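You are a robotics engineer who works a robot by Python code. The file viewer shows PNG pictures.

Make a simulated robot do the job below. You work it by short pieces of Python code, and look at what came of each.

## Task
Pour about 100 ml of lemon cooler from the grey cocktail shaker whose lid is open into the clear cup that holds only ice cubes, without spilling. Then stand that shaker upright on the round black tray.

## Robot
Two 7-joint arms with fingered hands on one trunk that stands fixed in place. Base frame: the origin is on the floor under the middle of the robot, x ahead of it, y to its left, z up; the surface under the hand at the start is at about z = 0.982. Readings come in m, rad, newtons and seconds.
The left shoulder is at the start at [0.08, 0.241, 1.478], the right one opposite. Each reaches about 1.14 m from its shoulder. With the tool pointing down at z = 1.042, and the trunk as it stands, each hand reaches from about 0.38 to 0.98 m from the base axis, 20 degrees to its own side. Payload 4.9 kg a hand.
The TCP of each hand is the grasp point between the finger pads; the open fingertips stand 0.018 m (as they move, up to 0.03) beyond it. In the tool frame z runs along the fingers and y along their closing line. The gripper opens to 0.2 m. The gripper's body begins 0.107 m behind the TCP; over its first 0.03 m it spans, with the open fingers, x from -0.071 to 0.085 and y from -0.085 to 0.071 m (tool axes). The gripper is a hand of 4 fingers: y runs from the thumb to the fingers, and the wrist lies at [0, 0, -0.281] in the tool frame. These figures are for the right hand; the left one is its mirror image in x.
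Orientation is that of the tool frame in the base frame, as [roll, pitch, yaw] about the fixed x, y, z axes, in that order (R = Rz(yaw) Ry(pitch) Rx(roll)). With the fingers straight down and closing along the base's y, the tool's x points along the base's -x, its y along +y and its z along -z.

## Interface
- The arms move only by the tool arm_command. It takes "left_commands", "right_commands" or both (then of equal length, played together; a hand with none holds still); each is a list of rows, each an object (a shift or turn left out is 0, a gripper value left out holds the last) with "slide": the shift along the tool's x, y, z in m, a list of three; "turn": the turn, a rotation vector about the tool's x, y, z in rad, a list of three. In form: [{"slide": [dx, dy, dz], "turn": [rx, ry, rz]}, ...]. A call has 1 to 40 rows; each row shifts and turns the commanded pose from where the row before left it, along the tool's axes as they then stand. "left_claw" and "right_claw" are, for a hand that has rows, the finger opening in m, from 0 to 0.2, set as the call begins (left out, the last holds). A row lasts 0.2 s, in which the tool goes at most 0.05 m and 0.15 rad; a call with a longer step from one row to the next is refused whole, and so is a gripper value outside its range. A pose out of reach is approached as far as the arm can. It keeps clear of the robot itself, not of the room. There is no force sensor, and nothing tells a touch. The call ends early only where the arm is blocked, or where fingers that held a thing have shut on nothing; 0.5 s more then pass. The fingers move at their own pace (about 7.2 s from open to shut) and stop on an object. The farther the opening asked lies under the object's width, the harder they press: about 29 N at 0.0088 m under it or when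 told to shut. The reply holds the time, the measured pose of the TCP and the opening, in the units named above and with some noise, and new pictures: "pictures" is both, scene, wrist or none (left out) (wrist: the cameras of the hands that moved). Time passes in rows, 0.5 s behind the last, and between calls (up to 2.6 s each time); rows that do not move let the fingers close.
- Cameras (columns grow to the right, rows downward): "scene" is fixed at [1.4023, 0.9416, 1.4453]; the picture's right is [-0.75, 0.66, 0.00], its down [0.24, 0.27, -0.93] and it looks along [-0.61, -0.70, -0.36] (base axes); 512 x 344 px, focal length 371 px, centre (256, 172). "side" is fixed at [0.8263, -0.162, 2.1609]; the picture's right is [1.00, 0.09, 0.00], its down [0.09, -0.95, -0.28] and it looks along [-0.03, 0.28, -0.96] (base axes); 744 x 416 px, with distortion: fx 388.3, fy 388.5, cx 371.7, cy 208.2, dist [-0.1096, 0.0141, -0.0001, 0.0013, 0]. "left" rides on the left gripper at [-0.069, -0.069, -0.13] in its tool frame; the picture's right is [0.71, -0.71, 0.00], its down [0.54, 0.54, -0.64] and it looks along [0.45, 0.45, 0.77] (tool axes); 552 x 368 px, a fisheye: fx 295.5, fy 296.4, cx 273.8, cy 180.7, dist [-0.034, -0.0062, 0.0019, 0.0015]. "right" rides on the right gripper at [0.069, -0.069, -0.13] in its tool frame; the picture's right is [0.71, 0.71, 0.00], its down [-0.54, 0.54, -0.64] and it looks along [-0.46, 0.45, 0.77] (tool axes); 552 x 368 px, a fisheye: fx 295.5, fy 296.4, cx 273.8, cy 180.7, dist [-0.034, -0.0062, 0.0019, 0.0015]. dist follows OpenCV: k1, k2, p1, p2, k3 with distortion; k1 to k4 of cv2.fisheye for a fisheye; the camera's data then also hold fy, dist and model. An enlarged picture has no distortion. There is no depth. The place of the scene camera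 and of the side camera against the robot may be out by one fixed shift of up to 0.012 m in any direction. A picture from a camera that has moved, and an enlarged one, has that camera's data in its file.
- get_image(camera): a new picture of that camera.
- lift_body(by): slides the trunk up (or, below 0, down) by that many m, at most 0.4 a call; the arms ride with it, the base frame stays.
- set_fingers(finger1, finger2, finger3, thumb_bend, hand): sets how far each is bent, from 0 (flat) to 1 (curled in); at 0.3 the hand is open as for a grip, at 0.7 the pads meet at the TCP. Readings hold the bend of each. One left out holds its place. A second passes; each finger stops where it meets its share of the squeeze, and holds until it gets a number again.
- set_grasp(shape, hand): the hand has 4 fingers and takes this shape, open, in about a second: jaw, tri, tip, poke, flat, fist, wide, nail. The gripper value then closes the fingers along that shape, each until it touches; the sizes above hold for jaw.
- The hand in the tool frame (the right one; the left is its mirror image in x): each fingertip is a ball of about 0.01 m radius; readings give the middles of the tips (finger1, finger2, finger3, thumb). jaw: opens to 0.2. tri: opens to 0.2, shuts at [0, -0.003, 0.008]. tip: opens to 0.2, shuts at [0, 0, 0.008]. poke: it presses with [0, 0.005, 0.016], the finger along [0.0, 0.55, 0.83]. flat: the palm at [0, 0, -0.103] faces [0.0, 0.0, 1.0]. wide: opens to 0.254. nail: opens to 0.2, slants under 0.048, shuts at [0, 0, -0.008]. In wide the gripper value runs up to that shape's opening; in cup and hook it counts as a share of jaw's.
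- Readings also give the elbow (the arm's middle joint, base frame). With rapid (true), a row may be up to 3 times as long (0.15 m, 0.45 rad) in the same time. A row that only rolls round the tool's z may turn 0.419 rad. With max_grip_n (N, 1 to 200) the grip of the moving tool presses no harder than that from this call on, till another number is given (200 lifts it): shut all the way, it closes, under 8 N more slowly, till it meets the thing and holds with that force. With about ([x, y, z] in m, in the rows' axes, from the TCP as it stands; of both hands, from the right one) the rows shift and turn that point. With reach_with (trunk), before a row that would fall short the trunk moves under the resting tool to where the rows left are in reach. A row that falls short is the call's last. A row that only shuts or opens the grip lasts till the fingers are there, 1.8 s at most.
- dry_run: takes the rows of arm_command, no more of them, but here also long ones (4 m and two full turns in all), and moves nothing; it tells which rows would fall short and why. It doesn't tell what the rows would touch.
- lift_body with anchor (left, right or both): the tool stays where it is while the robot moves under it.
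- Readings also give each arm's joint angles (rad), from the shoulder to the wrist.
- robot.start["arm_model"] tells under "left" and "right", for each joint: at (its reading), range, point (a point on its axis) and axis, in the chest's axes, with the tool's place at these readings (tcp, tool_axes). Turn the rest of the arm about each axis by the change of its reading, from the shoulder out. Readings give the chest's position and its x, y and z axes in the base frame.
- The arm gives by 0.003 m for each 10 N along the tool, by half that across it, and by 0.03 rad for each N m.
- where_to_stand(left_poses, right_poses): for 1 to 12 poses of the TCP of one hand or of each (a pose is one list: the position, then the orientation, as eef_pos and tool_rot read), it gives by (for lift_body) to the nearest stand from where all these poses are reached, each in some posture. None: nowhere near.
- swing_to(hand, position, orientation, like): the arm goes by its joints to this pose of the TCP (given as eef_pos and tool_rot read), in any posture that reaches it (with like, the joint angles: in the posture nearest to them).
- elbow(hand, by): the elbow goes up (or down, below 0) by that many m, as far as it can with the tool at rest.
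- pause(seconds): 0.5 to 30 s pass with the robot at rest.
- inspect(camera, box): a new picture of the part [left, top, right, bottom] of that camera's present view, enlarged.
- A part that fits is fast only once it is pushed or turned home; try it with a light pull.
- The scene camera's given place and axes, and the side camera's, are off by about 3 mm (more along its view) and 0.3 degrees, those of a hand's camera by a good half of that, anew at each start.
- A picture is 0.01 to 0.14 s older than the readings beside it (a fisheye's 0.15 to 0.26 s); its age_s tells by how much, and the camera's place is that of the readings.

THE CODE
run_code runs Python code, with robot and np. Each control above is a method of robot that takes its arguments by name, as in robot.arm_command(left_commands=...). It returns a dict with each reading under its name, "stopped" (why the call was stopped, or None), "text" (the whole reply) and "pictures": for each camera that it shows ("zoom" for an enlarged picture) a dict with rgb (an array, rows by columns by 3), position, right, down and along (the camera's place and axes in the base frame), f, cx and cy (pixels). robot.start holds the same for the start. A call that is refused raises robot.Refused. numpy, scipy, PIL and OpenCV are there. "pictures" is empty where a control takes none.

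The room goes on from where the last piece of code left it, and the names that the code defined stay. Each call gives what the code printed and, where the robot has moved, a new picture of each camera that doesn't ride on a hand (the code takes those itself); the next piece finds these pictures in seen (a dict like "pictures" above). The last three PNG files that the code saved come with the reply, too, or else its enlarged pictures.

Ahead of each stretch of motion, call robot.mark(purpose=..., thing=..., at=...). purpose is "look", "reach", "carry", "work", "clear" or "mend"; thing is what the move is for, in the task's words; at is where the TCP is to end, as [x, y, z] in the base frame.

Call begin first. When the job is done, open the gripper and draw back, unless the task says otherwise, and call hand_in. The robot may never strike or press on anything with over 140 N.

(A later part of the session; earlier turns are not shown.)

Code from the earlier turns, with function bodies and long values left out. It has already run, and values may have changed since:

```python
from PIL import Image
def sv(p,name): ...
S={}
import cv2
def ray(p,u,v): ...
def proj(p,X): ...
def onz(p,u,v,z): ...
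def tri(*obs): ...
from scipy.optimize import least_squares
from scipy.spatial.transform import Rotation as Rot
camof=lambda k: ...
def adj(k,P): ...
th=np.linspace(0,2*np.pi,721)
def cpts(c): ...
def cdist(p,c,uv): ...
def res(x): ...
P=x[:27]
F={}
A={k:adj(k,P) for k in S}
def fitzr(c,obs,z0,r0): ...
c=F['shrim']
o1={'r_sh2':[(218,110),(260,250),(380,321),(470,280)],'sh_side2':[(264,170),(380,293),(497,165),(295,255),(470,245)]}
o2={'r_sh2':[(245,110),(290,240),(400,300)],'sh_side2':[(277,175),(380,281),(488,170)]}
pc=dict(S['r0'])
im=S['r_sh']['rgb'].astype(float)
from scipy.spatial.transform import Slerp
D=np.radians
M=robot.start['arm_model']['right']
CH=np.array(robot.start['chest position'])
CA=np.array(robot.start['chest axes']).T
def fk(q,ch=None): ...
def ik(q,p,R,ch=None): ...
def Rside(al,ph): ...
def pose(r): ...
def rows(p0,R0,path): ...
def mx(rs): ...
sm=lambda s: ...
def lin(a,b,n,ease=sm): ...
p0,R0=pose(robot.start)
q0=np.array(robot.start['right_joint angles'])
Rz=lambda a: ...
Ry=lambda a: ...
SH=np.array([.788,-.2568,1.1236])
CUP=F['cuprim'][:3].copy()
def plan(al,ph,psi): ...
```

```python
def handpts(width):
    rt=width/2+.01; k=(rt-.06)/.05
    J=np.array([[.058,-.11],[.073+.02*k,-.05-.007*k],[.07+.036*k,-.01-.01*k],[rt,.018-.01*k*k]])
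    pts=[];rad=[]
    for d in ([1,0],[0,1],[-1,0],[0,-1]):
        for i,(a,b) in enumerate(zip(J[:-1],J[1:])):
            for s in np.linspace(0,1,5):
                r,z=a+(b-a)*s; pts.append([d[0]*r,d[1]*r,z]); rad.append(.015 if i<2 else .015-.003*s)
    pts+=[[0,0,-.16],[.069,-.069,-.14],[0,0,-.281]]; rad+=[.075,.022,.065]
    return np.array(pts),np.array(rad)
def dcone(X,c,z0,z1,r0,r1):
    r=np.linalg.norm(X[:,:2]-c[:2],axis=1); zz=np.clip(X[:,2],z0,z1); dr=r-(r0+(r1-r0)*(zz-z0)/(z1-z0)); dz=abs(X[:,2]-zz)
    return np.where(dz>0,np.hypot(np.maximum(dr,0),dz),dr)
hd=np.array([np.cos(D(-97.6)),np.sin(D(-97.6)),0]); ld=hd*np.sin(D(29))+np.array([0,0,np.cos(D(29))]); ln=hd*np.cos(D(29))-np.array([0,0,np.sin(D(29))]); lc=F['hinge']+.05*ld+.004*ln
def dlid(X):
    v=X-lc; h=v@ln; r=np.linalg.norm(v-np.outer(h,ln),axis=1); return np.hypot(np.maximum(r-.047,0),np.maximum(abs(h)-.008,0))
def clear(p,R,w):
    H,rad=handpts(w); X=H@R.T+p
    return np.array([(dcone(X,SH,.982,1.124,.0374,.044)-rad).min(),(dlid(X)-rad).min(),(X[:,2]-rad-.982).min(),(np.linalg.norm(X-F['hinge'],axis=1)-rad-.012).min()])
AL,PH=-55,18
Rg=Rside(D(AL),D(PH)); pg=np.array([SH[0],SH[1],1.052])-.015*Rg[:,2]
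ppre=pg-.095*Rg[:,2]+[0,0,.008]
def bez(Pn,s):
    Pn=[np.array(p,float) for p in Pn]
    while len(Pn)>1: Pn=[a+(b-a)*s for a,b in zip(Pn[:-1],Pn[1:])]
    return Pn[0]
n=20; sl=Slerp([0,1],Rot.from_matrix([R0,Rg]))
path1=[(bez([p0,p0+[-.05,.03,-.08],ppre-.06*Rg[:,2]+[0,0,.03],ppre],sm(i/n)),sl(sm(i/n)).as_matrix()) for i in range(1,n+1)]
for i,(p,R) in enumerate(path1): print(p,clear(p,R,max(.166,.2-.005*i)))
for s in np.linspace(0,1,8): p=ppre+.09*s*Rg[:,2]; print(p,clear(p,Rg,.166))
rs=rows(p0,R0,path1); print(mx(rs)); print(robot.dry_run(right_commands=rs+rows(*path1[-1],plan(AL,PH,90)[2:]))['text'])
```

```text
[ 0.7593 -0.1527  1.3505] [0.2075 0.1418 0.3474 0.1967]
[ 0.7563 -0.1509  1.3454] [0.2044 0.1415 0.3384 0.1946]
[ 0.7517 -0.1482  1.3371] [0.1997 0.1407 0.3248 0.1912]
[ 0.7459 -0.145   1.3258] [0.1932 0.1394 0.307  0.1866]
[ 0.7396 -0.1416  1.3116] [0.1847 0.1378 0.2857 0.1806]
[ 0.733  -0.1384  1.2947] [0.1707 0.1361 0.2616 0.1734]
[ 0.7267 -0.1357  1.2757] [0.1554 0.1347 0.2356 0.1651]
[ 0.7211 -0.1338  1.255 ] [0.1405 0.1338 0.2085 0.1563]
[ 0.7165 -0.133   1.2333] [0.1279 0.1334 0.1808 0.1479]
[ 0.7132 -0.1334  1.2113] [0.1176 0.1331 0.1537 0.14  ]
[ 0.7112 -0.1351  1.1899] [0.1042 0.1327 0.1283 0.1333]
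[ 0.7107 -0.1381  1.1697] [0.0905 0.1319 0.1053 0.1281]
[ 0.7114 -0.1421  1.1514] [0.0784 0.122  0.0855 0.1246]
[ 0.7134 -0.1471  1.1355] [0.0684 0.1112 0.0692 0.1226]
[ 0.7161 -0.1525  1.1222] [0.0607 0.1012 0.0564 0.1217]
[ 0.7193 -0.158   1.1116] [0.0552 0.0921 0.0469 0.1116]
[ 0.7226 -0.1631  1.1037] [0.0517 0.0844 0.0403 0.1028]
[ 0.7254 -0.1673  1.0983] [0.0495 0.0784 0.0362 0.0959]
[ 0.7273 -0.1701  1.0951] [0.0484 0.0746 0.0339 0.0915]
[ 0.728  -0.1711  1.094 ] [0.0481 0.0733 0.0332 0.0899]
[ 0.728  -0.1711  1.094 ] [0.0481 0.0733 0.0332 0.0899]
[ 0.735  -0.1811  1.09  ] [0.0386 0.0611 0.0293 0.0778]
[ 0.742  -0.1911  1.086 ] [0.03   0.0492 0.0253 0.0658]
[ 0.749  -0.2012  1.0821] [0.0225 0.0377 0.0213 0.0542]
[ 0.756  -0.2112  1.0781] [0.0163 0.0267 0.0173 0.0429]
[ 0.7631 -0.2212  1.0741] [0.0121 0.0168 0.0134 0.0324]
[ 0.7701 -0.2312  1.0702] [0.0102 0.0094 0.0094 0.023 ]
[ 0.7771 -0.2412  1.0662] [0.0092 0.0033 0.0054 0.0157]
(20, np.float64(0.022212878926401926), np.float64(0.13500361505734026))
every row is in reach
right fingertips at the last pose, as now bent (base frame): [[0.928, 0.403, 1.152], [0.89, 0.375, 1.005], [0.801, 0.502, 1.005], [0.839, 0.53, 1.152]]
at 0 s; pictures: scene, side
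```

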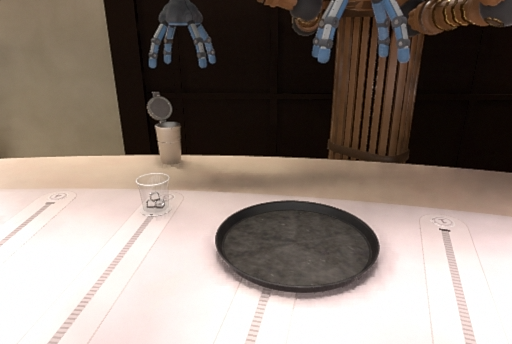

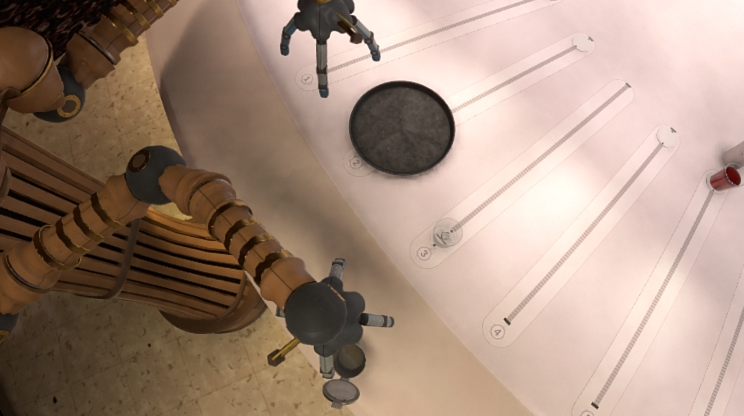

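```python
AL,PH=-60,18
Rg=Rside(D(AL),D(PH)); pg=np.array([SH[0],SH[1],1.052])-.015*Rg[:,2]
ppre=pg-.085*Rg[:,2]+[0,0,.007]
n=19; sl=Slerp([0,1],Rot.from_matrix([R0,Rg]))
path1=[(bez([p0,p0+[-.03,.03,-.08],ppre-.05*Rg[:,2]+[0,0,.03],ppre],sm(i/n)),sl(sm(i/n)).as_matrix()) for i in range(1,n+1)]
print(np.min([clear(p,R,max(.162,.2-.005*i)) for i,(p,R) in enumerate(path1)],0))
rs=rows(p0,R0,path1); print(mx(rs)); t=robot.dry_run(right_commands=rs+rows(*path1[-1],plan(AL,PH,90)[2:]))['text']; print(t)
def show(r):
    print(r['stopped'],r['clock']); 
    for k in r:
        if k.startswith('right') or k in('chest position','left_eef_pos'): print(k,r[k])
if t.startswith('every'):
    robot.mark(purpose='reach',thing='grey cocktail shaker whose lid is open',at=[float(v) for v in pg])
    r=robot.arm_command(right_commands=rs,right_claw=.162,pictures='wrist'); show(r); cmd=path1[-1]
    print(cmd[0],Rot.from_matrix(cmd[1]).as_euler('xyz'))
    S['r1']=robot.get_image(camera='right')['pictures']['right']; sv(S['r1'],'a.png')
```

```text
[0.0386 0.0696 0.0303 0.0829]
(19, np.float64(0.023937585118892997), np.float64(0.13795060668692652))
every row is in reach
right fingertips at the last pose, as now bent (base frame): [[0.928, 0.403, 1.152], [0.89, 0.375, 1.005], [0.801, 0.501, 1.005], [0.84, 0.53, 1.152]]
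None 5.0
left_eef_pos [0.6824, 0.4467, 1.3951]
right_eef_pos [0.7401, -0.1772, 1.0908]
right_tool_rot [-1.995, -0.732, -2.318]
right_grip_width 0.1603
right_shape jaw
right_bend [0.38, 0.38, 0.38, 0.38]
right_fingertips [[0.0911, 0.0005, 0.0076], [0.0003, 0.0916, 0.0088], [-0.0901, 0.0, 0.0069], [-0.0007, -0.0918, 0.0073]]
right_joint angles [-1.363, 0.777, 1.415, 1.571, 1.243, 1.021, 0.459]
right_elbow [0.186, 0.0603, 1.1677]
right joints allow a turn about the tool's z of [2.443, -4.887]
chest position [0.0068, 0.0039, 1.4781]
[ 0.7404 -0.1744  1.0899] [-2.0015 -0.7376 -2.3183]
at 5 s; pictures: scene, side, a.png
```

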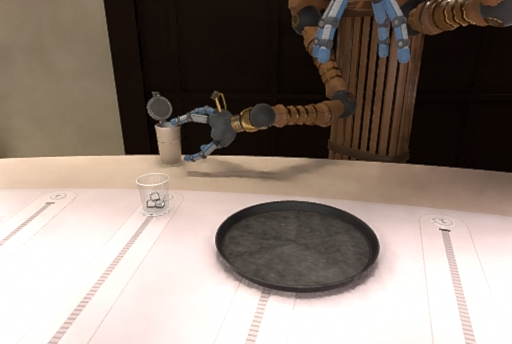

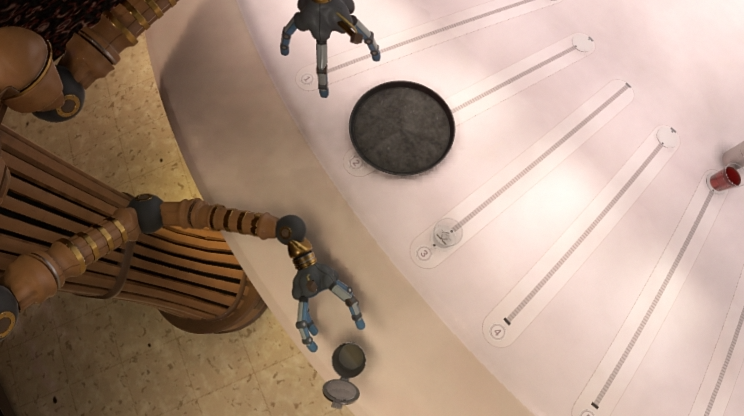

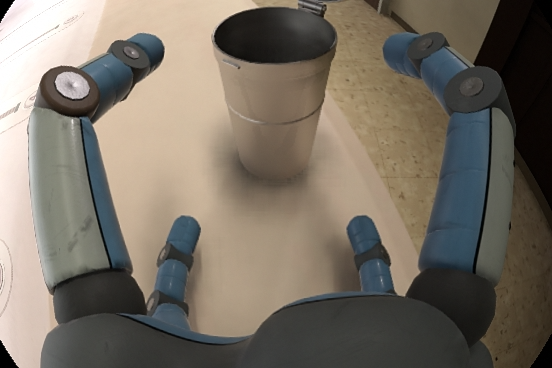

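```python
def over(p,cs,name=None,gam=1,sc=1):
    im=np.clip(255*(p['rgb']/255.)**gam,0,255).astype(np.uint8); im=cv2.resize(im,None,fx=sc,fy=sc,interpolation=cv2.INTER_CUBIC)
    for c in cs:
        X=cpts(c)[::12] if np.ndim(c)==1 else c
        for u,v in proj(p,X): cv2.circle(im,(int(round(u*sc)),int(round(v*sc))),1,(255,0,0),-1)
    if name: Image.fromarray(im).save(name)
    return im
rr=robot.inspect(camera='right',box=[180,0,370,190]); S['r_1z']=rr['pictures']['zoom']; A['r_1z']=adj('r_1z',P); print(rr['text'])
S['sh_side3']=robot.inspect(camera='side',box=[325,338,375,384])['pictures']['zoom']; A['sh_side3']=adj('sh_side3',P)
S['h_side']=robot.inspect(camera='side',box=[285,280,385,410])['pictures']['zoom']; A['h_side']=adj('h_side',P)
c=F['shrim']
cs=[c,np.array([c[0],c[1],.9842,.0374]),np.array([c[0],c[1],1.0679,.0416])]
over(S['r_1z'],cs,'a.png',sc=1.5); over(A['sh_side3'],[c,np.array([c[0],c[1],1.026,.037])],'b.png',.6,1.5)
p,R=pose(r); over(A['h_side'],[c,np.array(r['right_fingertips'])@R.T+p],'c.png',1,1.5)
print(S['r1']['position'],S['r_1z']['position'],p+R@[.069,-.069,-.13],cmd[0]+cmd[1]@[.069,-.069,-.13])
```

```text
2.37 times; it has an f, cx and cy of its own
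[ 0.6914 -0.0957  1.2254] [ 0.6914 -0.0957  1.2254] [ 0.692  -0.0966  1.2235] [ 0.6937 -0.0935  1.2229]
at 5 s; pictures: a.png, b.png, c.png
```

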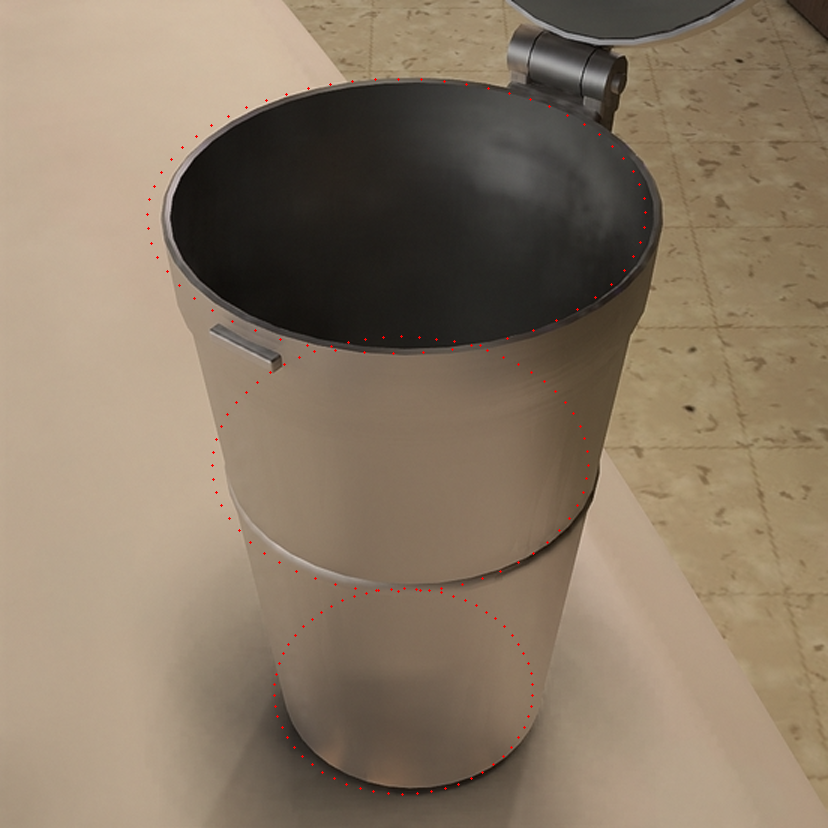

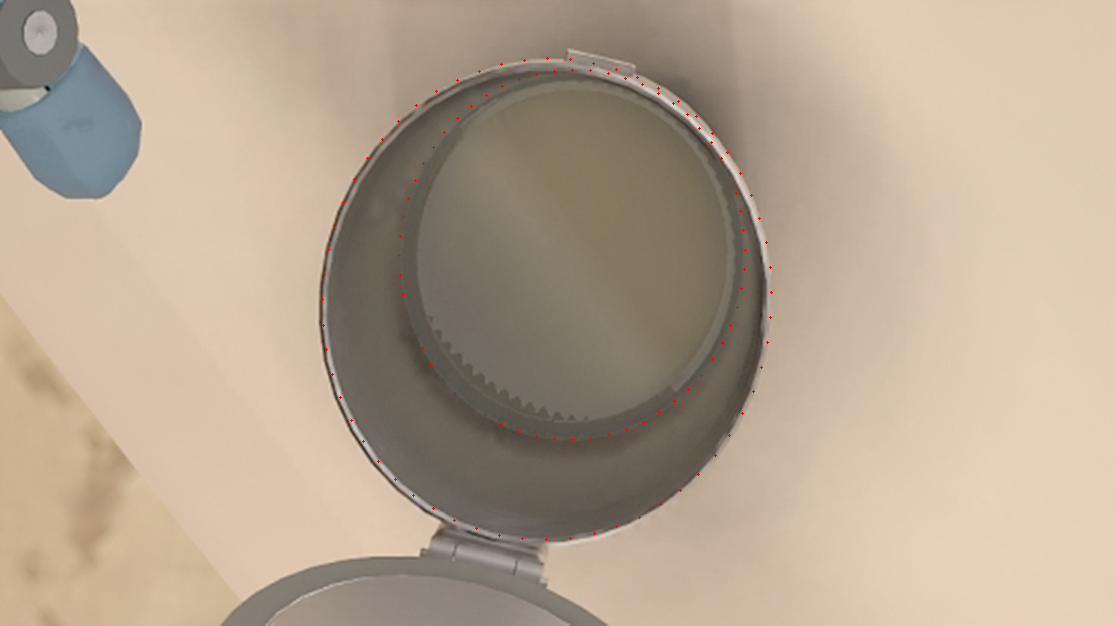

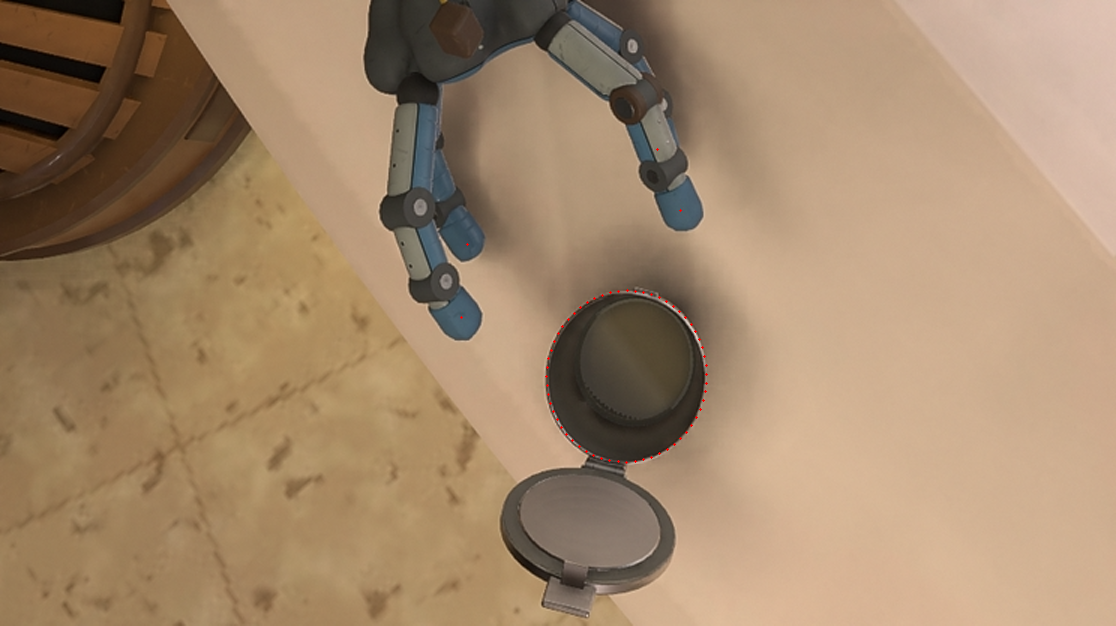

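```python
pg=np.array([SH[0],SH[1],1.051])-.006*Rg[:,2]
def go(path,**kw):
    global cmd,r
    rs=rows(*cmd,path); print(mx(rs)); r=robot.arm_command(right_commands=rs,**kw); cmd=path[-1]; show(r)
    p,R=pose(r); print('err',p-cmd[0],Rot.from_matrix(R@cmd[1].T).as_rotvec()); return r
robot.mark(purpose='reach',thing='grey cocktail shaker whose lid is open',at=[float(v) for v in pg])
go(lin(cmd,(pg+[0,0,.006],Rg),8),right_claw=.153)
S['r2']=robot.get_image(camera='right')['pictures']['right']; sv(S['r2'],'a.png')
sv(robot.inspect(camera='side',box=[300,300,400,410])['pictures']['zoom'],'b.png')
sv(robot.inspect(camera='scene',box=[130,88,230,175])['pictures']['zoom'],'c.png')
```

```text
(8, np.float64(0.017374789480679276), np.float64(2.9214280438083564e-16))
None 6.9
left_eef_pos [0.6826, 0.4467, 1.395]
right_eef_pos [0.7858, -0.2536, 1.0592]
right_tool_rot [-1.998, -0.738, -2.322]
right_grip_width 0.1506
right_shape jaw
right_bend [0.4, 0.39, 0.39, 0.4]
right_fingertips [[0.0853, 0.0002, 0.0082], [-0.0004, 0.0865, 0.0089], [-0.0864, -0.0007, 0.0078], [0.0, -0.0855, 0.0077]]
right_joint angles [-1.182, 0.756, 1.403, 1.485, 1.272, 0.902, 0.464]
right_elbow [0.2351, 0.0312, 1.1611]
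right joints allow a turn about the tool's z of [2.443, -4.887]
chest position [0.0073, 0.0044, 1.4774]
err [ 0.0007 -0.0017  0.0003] [-0.0021 -0.0016 -0.0013]
at 7 s; pictures: scene, side, a.png, b.png, c.png
```

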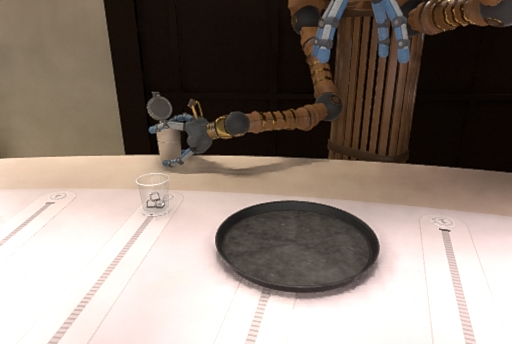

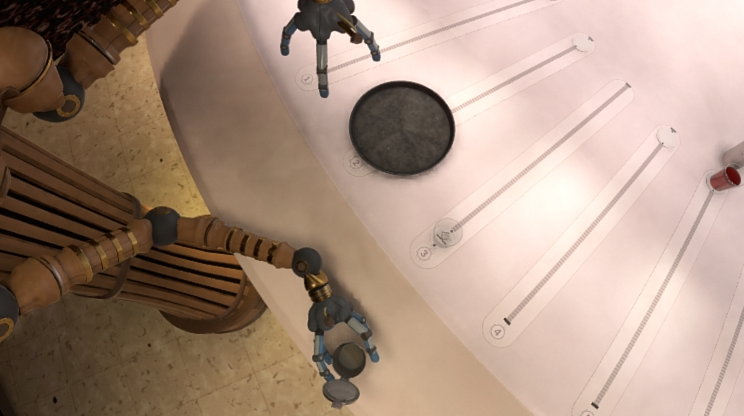

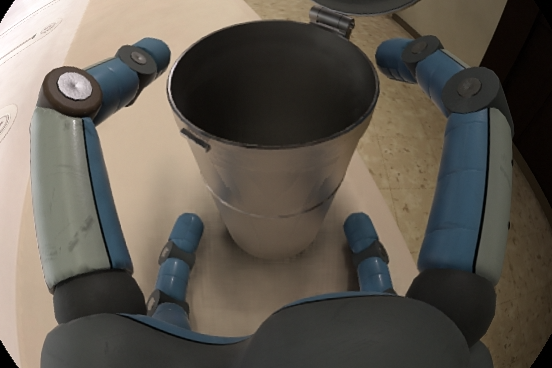

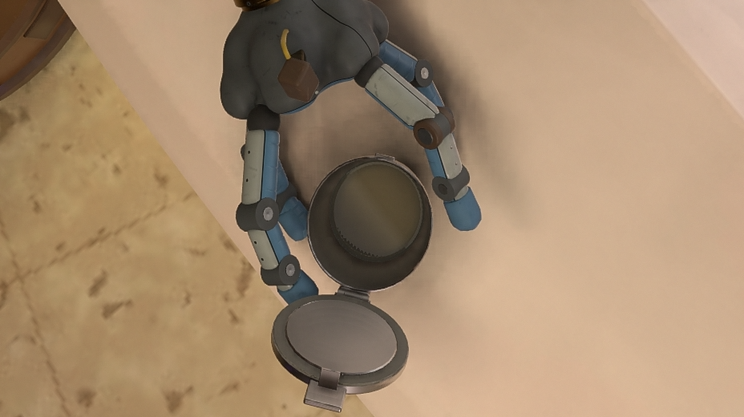

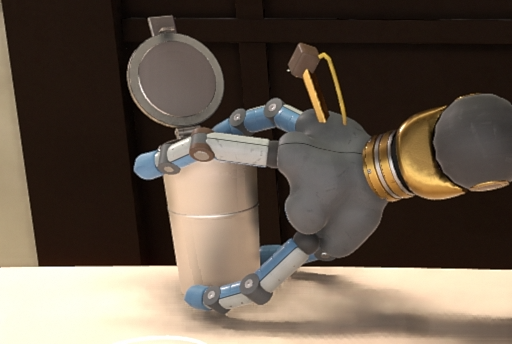

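```python
pg=pg+.002*np.array([np.cos(D(AL)),np.sin(D(AL)),0])
go(lin(cmd,(pg,Rg),2)+[(pg,Rg)]*3,right_claw=0.0)
S['r3']=robot.get_image(camera='right')['pictures']['right']; sv(S['r3'],'a.png')
S['g_side']=robot.inspect(camera='side',box=[300,300,400,410])['pictures']['zoom'];S['g_scene']=robot.inspect(camera='scene',box=[130,88,230,175])['pictures']['zoom']
over(adj('g_side',P),cs[:1],'b.png',sc=1.3); over(adj('g_scene',P),cs,'c.png',sc=2)
```

```text
(5, np.float64(0.0031622776601684796), np.float64(2.9627970345823956e-16))
None 8.4
left_eef_pos [0.6826, 0.4466, 1.395]
right_eef_pos [0.7864, -0.2572, 1.0525]
right_tool_rot [-1.996, -0.738, -2.32]
right_grip_width 0.1194
right_shape jaw
right_bend [0.47, 0.47, 0.47, 0.45]
right_fingertips [[0.0669, -0.0001, 0.0083], [-0.0009, 0.0682, 0.0086], [-0.0658, -0.0002, 0.0083], [-0.0004, -0.0714, 0.0073]]
right_joint angles [-1.178, 0.749, 1.405, 1.475, 1.272, 0.899, 0.476]
right_elbow [0.2378, 0.0295, 1.1565]
right joints allow a turn about the tool's z of [2.443, -4.887]
chest position [0.0072, 0.0045, 1.4774]
err [ 0.0003 -0.0036 -0.0004] [-0.0031 -0.0027  0.002 ]
at 8 s; pictures: scene, side, a.png, b.png, c.png
```

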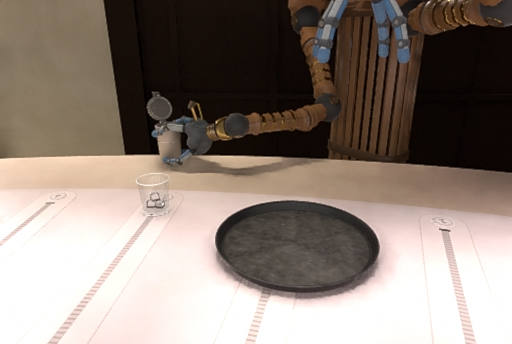

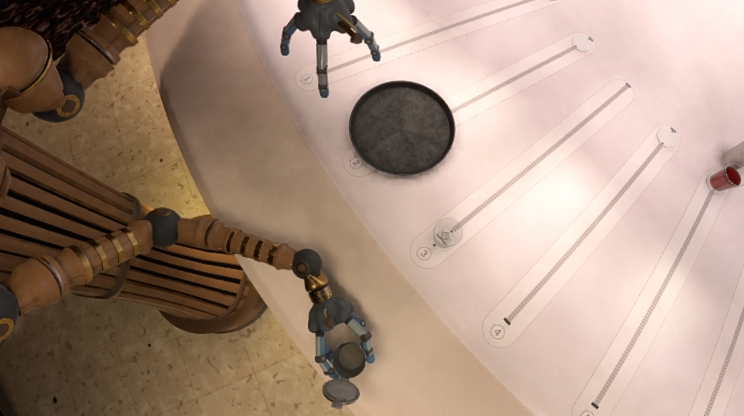

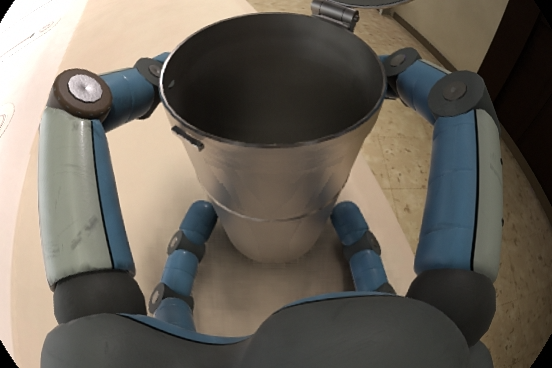

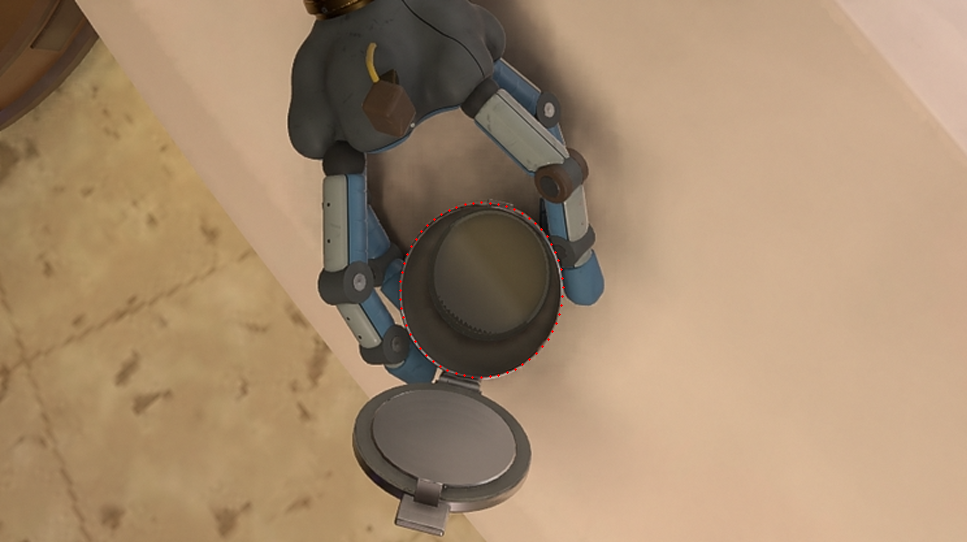

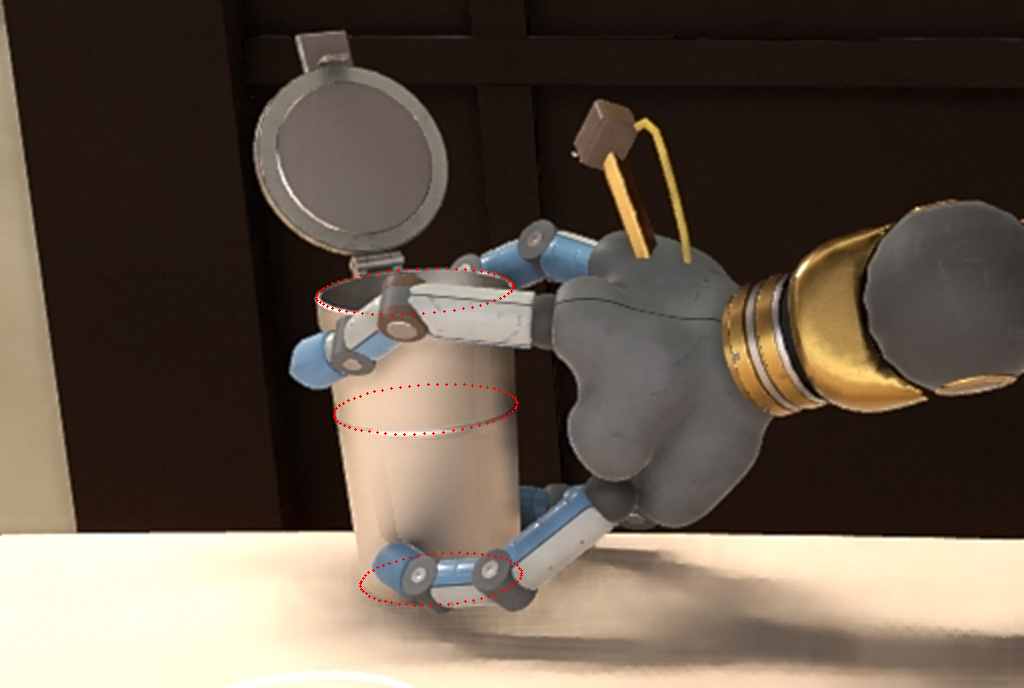

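```python
pm,Rm=pose(r); grasp_meas=(pm,Rm); grasp_cmd=cmd
PS0=-3.0
Rs=Rz(D(PS0)); Rrel=Rs.T@Rg; prel=Rs.T@(pm-SH)   # tool in shaker frame (origin rim centre, x = lip direction)
RL=.0435
def at(lip,ps,t):
    R=Rz(D(ps))@Ry(D(t)); return np.array(lip)+R@(prel-[RL,0,0]),R@Rrel
def lipof(p,R):
    Rsh=R@Rrel.T; return p+Rsh@(np.array([RL,0,0])-prel)
S['r3z']=robot.inspect(camera='right',box=[140,0,410,270])['pictures']['zoom']
lip0=lipof(*cmd); PSI=90
LIP=CUP+[0,-.012,.04]
robot.mark(purpose='carry',thing='grey cocktail shaker, to the clear cup with ice cubes',at=[float(v) for v in at(LIP,PSI,55)[0]])
go(lin(cmd,(cmd[0]+[.006,.01,.05],Rg),5))
S['r4z']=robot.inspect(camera='right',box=[140,0,410,270])['pictures']['zoom']
Image.fromarray(np.hstack([over(S['r3z'],cs),S['r4z']['rgb'],(S['r3z']['rgb']//2+S['r4z']['rgb']//2)])).save('a.png')
sv(robot.inspect(camera='scene',box=[125,70,235,175])['pictures']['zoom'],'b.png'); print(prel,lip0)
```

```text
(5, np.float64(0.015197229221144153), np.float64(2.5786875364546347e-16))
None 10.0
left_eef_pos [0.6828, 0.4466, 1.395]
right_eef_pos [0.7915, -0.2458, 1.103]
right_tool_rot [-1.995, -0.737, -2.322]
right_grip_width 0.0724
right_shape jaw
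right_bend [0.63, 0.56, 0.54, 0.57]
right_fingertips [[0.0307, -0.0014, 0.003], [0.0141, 0.0464, 0.0062], [-0.0502, -0.0129, 0.0076], [-0.0003, -0.0337, 0.0031]]
right_joint angles [-1.182, 0.812, 1.386, 1.534, 1.267, 0.902, 0.386]
right_elbow [0.2444, 0.0495, 1.1745]
right joints allow a turn about the tool's z of [2.618, -4.887]
chest position [0.0077, 0.0046, 1.4774]
err [-0.0006 -0.0022  0.0001] [-0.0029 -0.0039  0.0007]
[-0.0016 -0.0005 -0.0711] [ 0.8312 -0.2555  1.124 ]
at 11 s; pictures: scene, side, a.png, b.png
```

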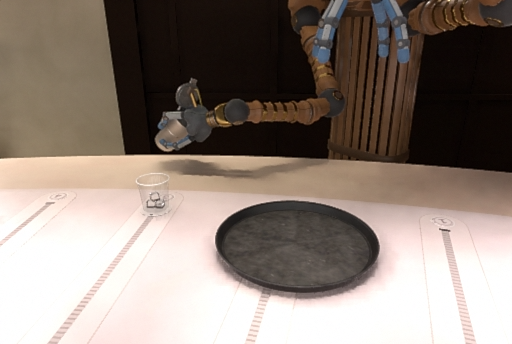

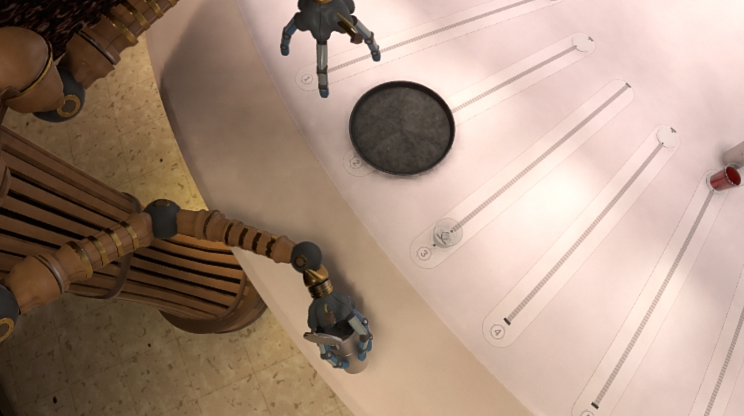

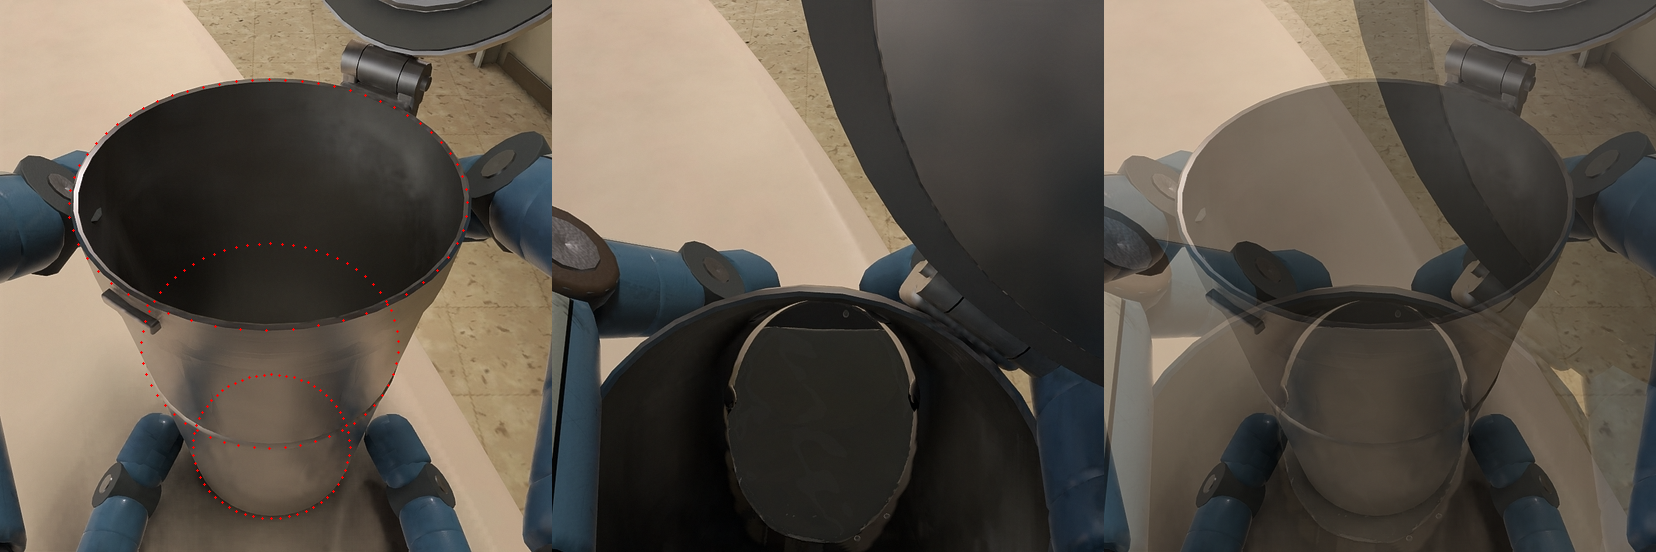

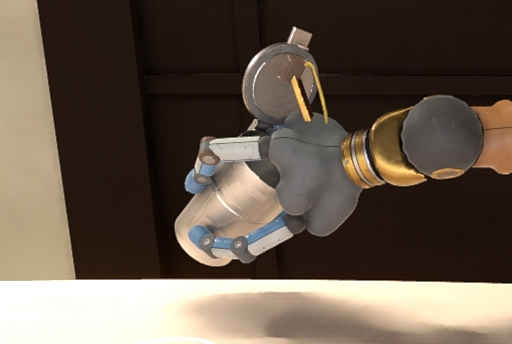

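```python
g=robot.get_image(camera='right'); S['r5']=g['pictures']['right']; print(g['text'])
S['m_side']=robot.inspect(camera='side',box=[285,285,395,400])['pictures']['zoom'];S['m_scene']=robot.inspect(camera='scene',box=[140,72,230,160])['pictures']['zoom']
over(S['r5'],[],'a.png',.6,2); over(S['m_side'],[],'b.png',.8,2); over(S['m_scene'],[],'c.png',.8,2)
```

```text
taken
at 11 s; pictures: a.png, b.png, c.png
```

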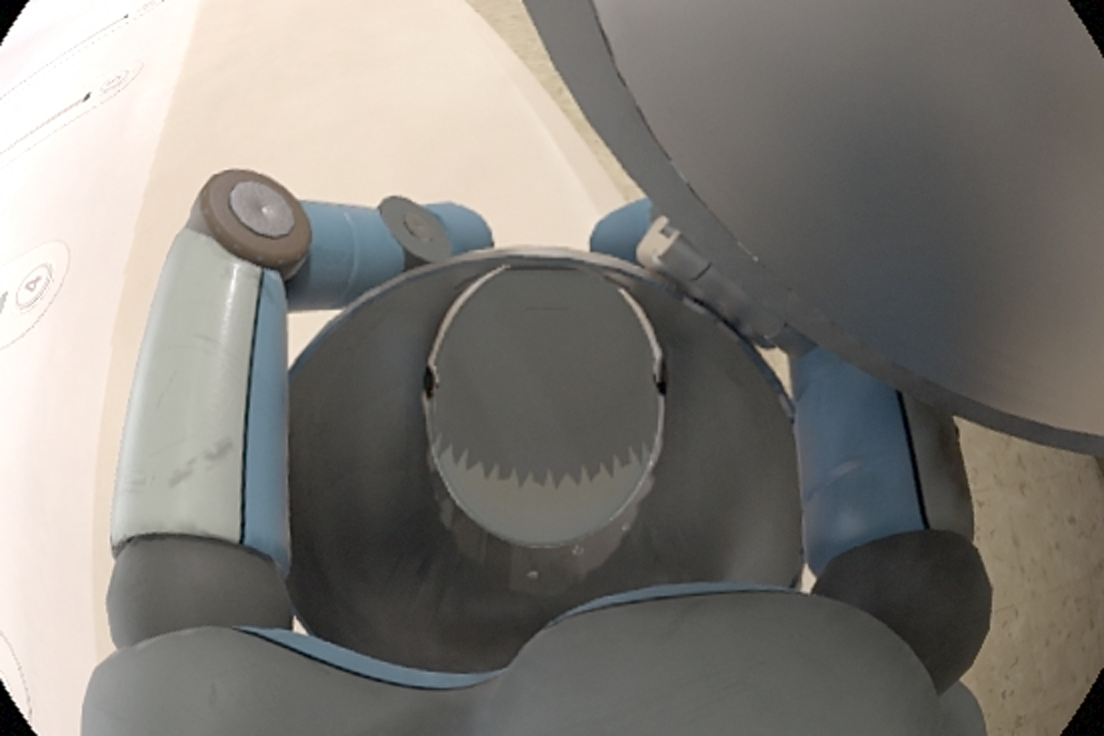

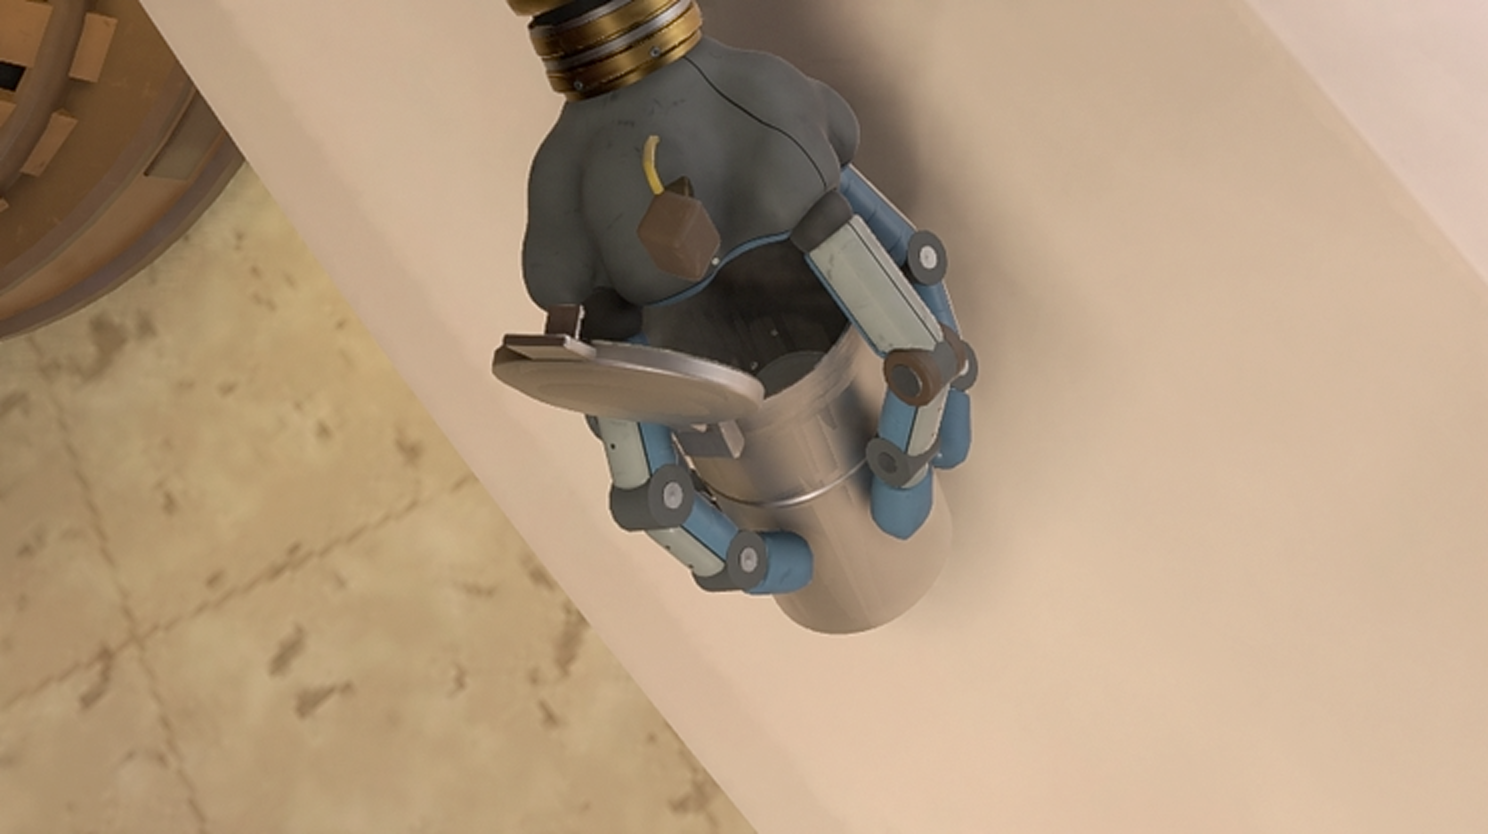

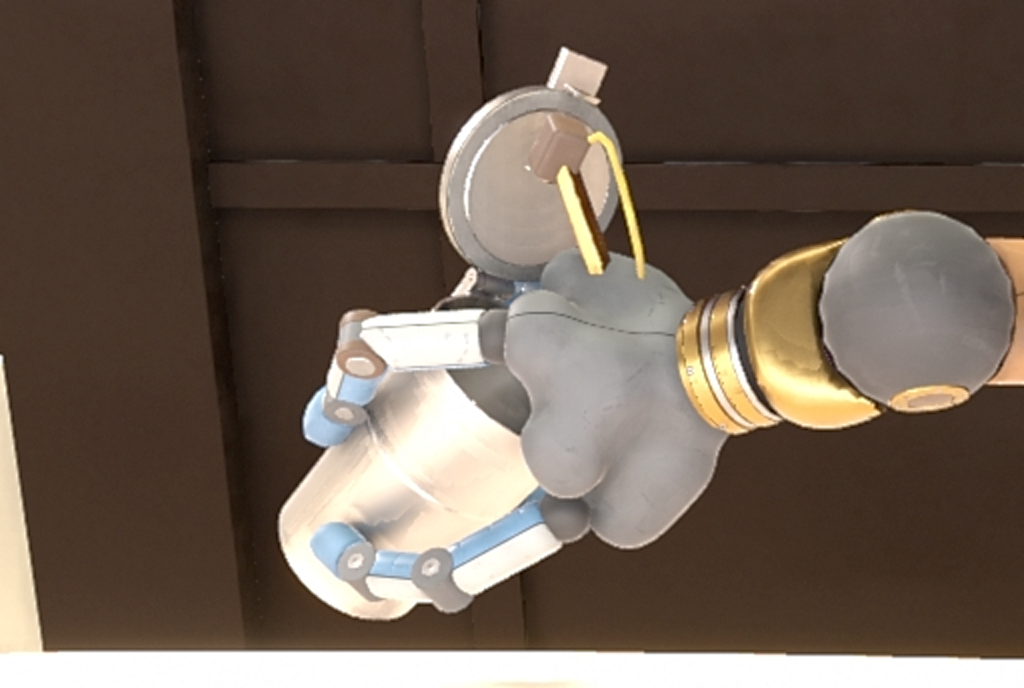

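```python
pm,Rm=pose(r)
A['m_side']=adj('m_side',P);A['m_scene']=adj('m_scene',P);A['r5']=S['r5']
def circ3(c,Rsh,h,rad): return c+(np.stack([rad*np.cos(th),rad*np.sin(th),h+0*th],1))@Rsh.T
def cd3(p,X,uv):
    Q=proj(p,X); out=[]
    for u in uv:
        i=np.argmin(np.linalg.norm(Q[:-1]-u,axis=1)); t=Q[i+1]-Q[i-1 if i else -2]; t/=np.linalg.norm(t)
        out.append(t[0]*(u[1]-Q[i][1])-t[1]*(u[0]-Q[i][0]))
    return np.array(out)
obs=[('r5',0,.0439,[(290,365),(380,283),(535,244),(700,290),(790,400),(305,630),(800,590)]),
('m_scene',0,.0439,[(445,371),(478,407),(520,435)]),
('m_scene',-.0557,.0416,[(367,420),(398,470),(445,508)]),
('m_scene',-.139,.037,[(279,525),(303,578),(350,612),(385,619)]),
('m_side',0,.0439,[(766,402),(820,370),(852,322)]),
('m_side',-.0557,.0416,[(715,494),(780,503),(862,463)]),
('m_side',-.139,.037,[(790,615),(845,633),(920,600),(950,540)])]
def f(x):
    Rsh=Rot.from_rotvec([x[3],x[4],0]).as_matrix()
    return np.concatenate([cd3(A[k],circ3(x[:3],Rsh,h,rad),np.array(uv)/2)/(3 if k=='r5' else 1) for k,h,rad,uv in obs])
s=least_squares(f,[.76,-.19,1.15,-.6,-.35],x_scale=[.01]*3+[.1]*2); print(s.x,s.fun.round(1))
Rsh=Rot.from_rotvec([s.x[3],s.x[4],0]).as_matrix(); cs_=s.x[:3]; ax=Rsh[:,2]
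print('axis',ax,'tilt',np.degrees(np.arccos(ax[2])),'az',np.degrees(np.arctan2(ax[1],ax[0])))
B=np.array([[1,-1,0],[1,1,0],[0,0,2**.5]])/2**.5 # up,right,fwd
print('rim centre in up/right/fwd',B@Rm.T@(cs_-pm),'axis',B@Rm.T@ax)
for n,a,b in [('tab',(585,58),(545,345)),('thumb mid',(360,364),(905,377)),('thumb dist',(343,412),(888,460)),('f3 mid',(432,567),(927,257)),('f3 dist',(355,560),(962,366))]:
    X,e=tri((A['m_scene'],a[0]/2,a[1]/2),(A['m_side'],b[0]/2,b[1]/2)); print(n,X,round(e[0],4),B@Rm.T@(X-pm),'in shaker',Rsh.T@(X-cs_))
print('tab before',tri((A['sh_scene'],205,18),(A['sh_side'],316,378))[0]-SH)
C3=[circ3(cs_,Rsh,h,rad)[::12] for h,rad in [(0,.0439),(-.0557,.0416),(-.139,.037)]]
over(A['r5'],C3,'a.png',.6,2); over(A['m_side'],C3,'b.png',.8,1.5); over(A['m_scene'],C3,'c.png',1,2)
```

```text
[ 0.7579 -0.1816  1.153  -0.6829 -0.3659] [-0.6 -0.9 -0.5  0.5 -0.5 -0.3  0.8  0.8  0.5  0.7  0.1 -0.7  0.5 -0.2
 -1.  -1.2 -1.4  0.8  1.5 -0.3  0.6 -1.  -0.5 -1.4 -0.5  0.8  0.2]
axis [-0.3304  0.6166  0.7146] tilt 44.388055377124516 az 118.18292855514524
rim centre in up/right/fwd [ 0.0255 -0.0031 -0.0842] axis [ 0.4675 -0.0241 -0.8837]
tab [ 0.7051 -0.1944  1.2827] 0.0015 [ 0.1445  0.0487 -0.1384] in shaker [-0.0081 -0.0962  0.1023]
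thumb mid [ 0.8202 -0.2005  1.1612] 0.0028 [ 0.0477 -0.0476 -0.0414] in shaker [ 0.0587 -0.0124 -0.0264]
thumb dist [ 0.8159 -0.2303  1.1335] 0.0024 [ 0.0286 -0.0289 -0.0104] in shaker [ 0.042  -0.019  -0.0631]
f3 mid [ 0.8202 -0.1574  1.0782] 0.0002 [-0.0427 -0.0691 -0.0516] in shaker [ 0.0365  0.0724 -0.0591]
f3 dist [ 0.8372 -0.1963  1.076 ] 0.0005 [-0.0319 -0.0643 -0.0107] in shaker [ 0.0471  0.0455 -0.0903]
tab before [-0.0132 -0.0968  0.1036]
at 11 s; pictures: a.png, b.png, c.png
```

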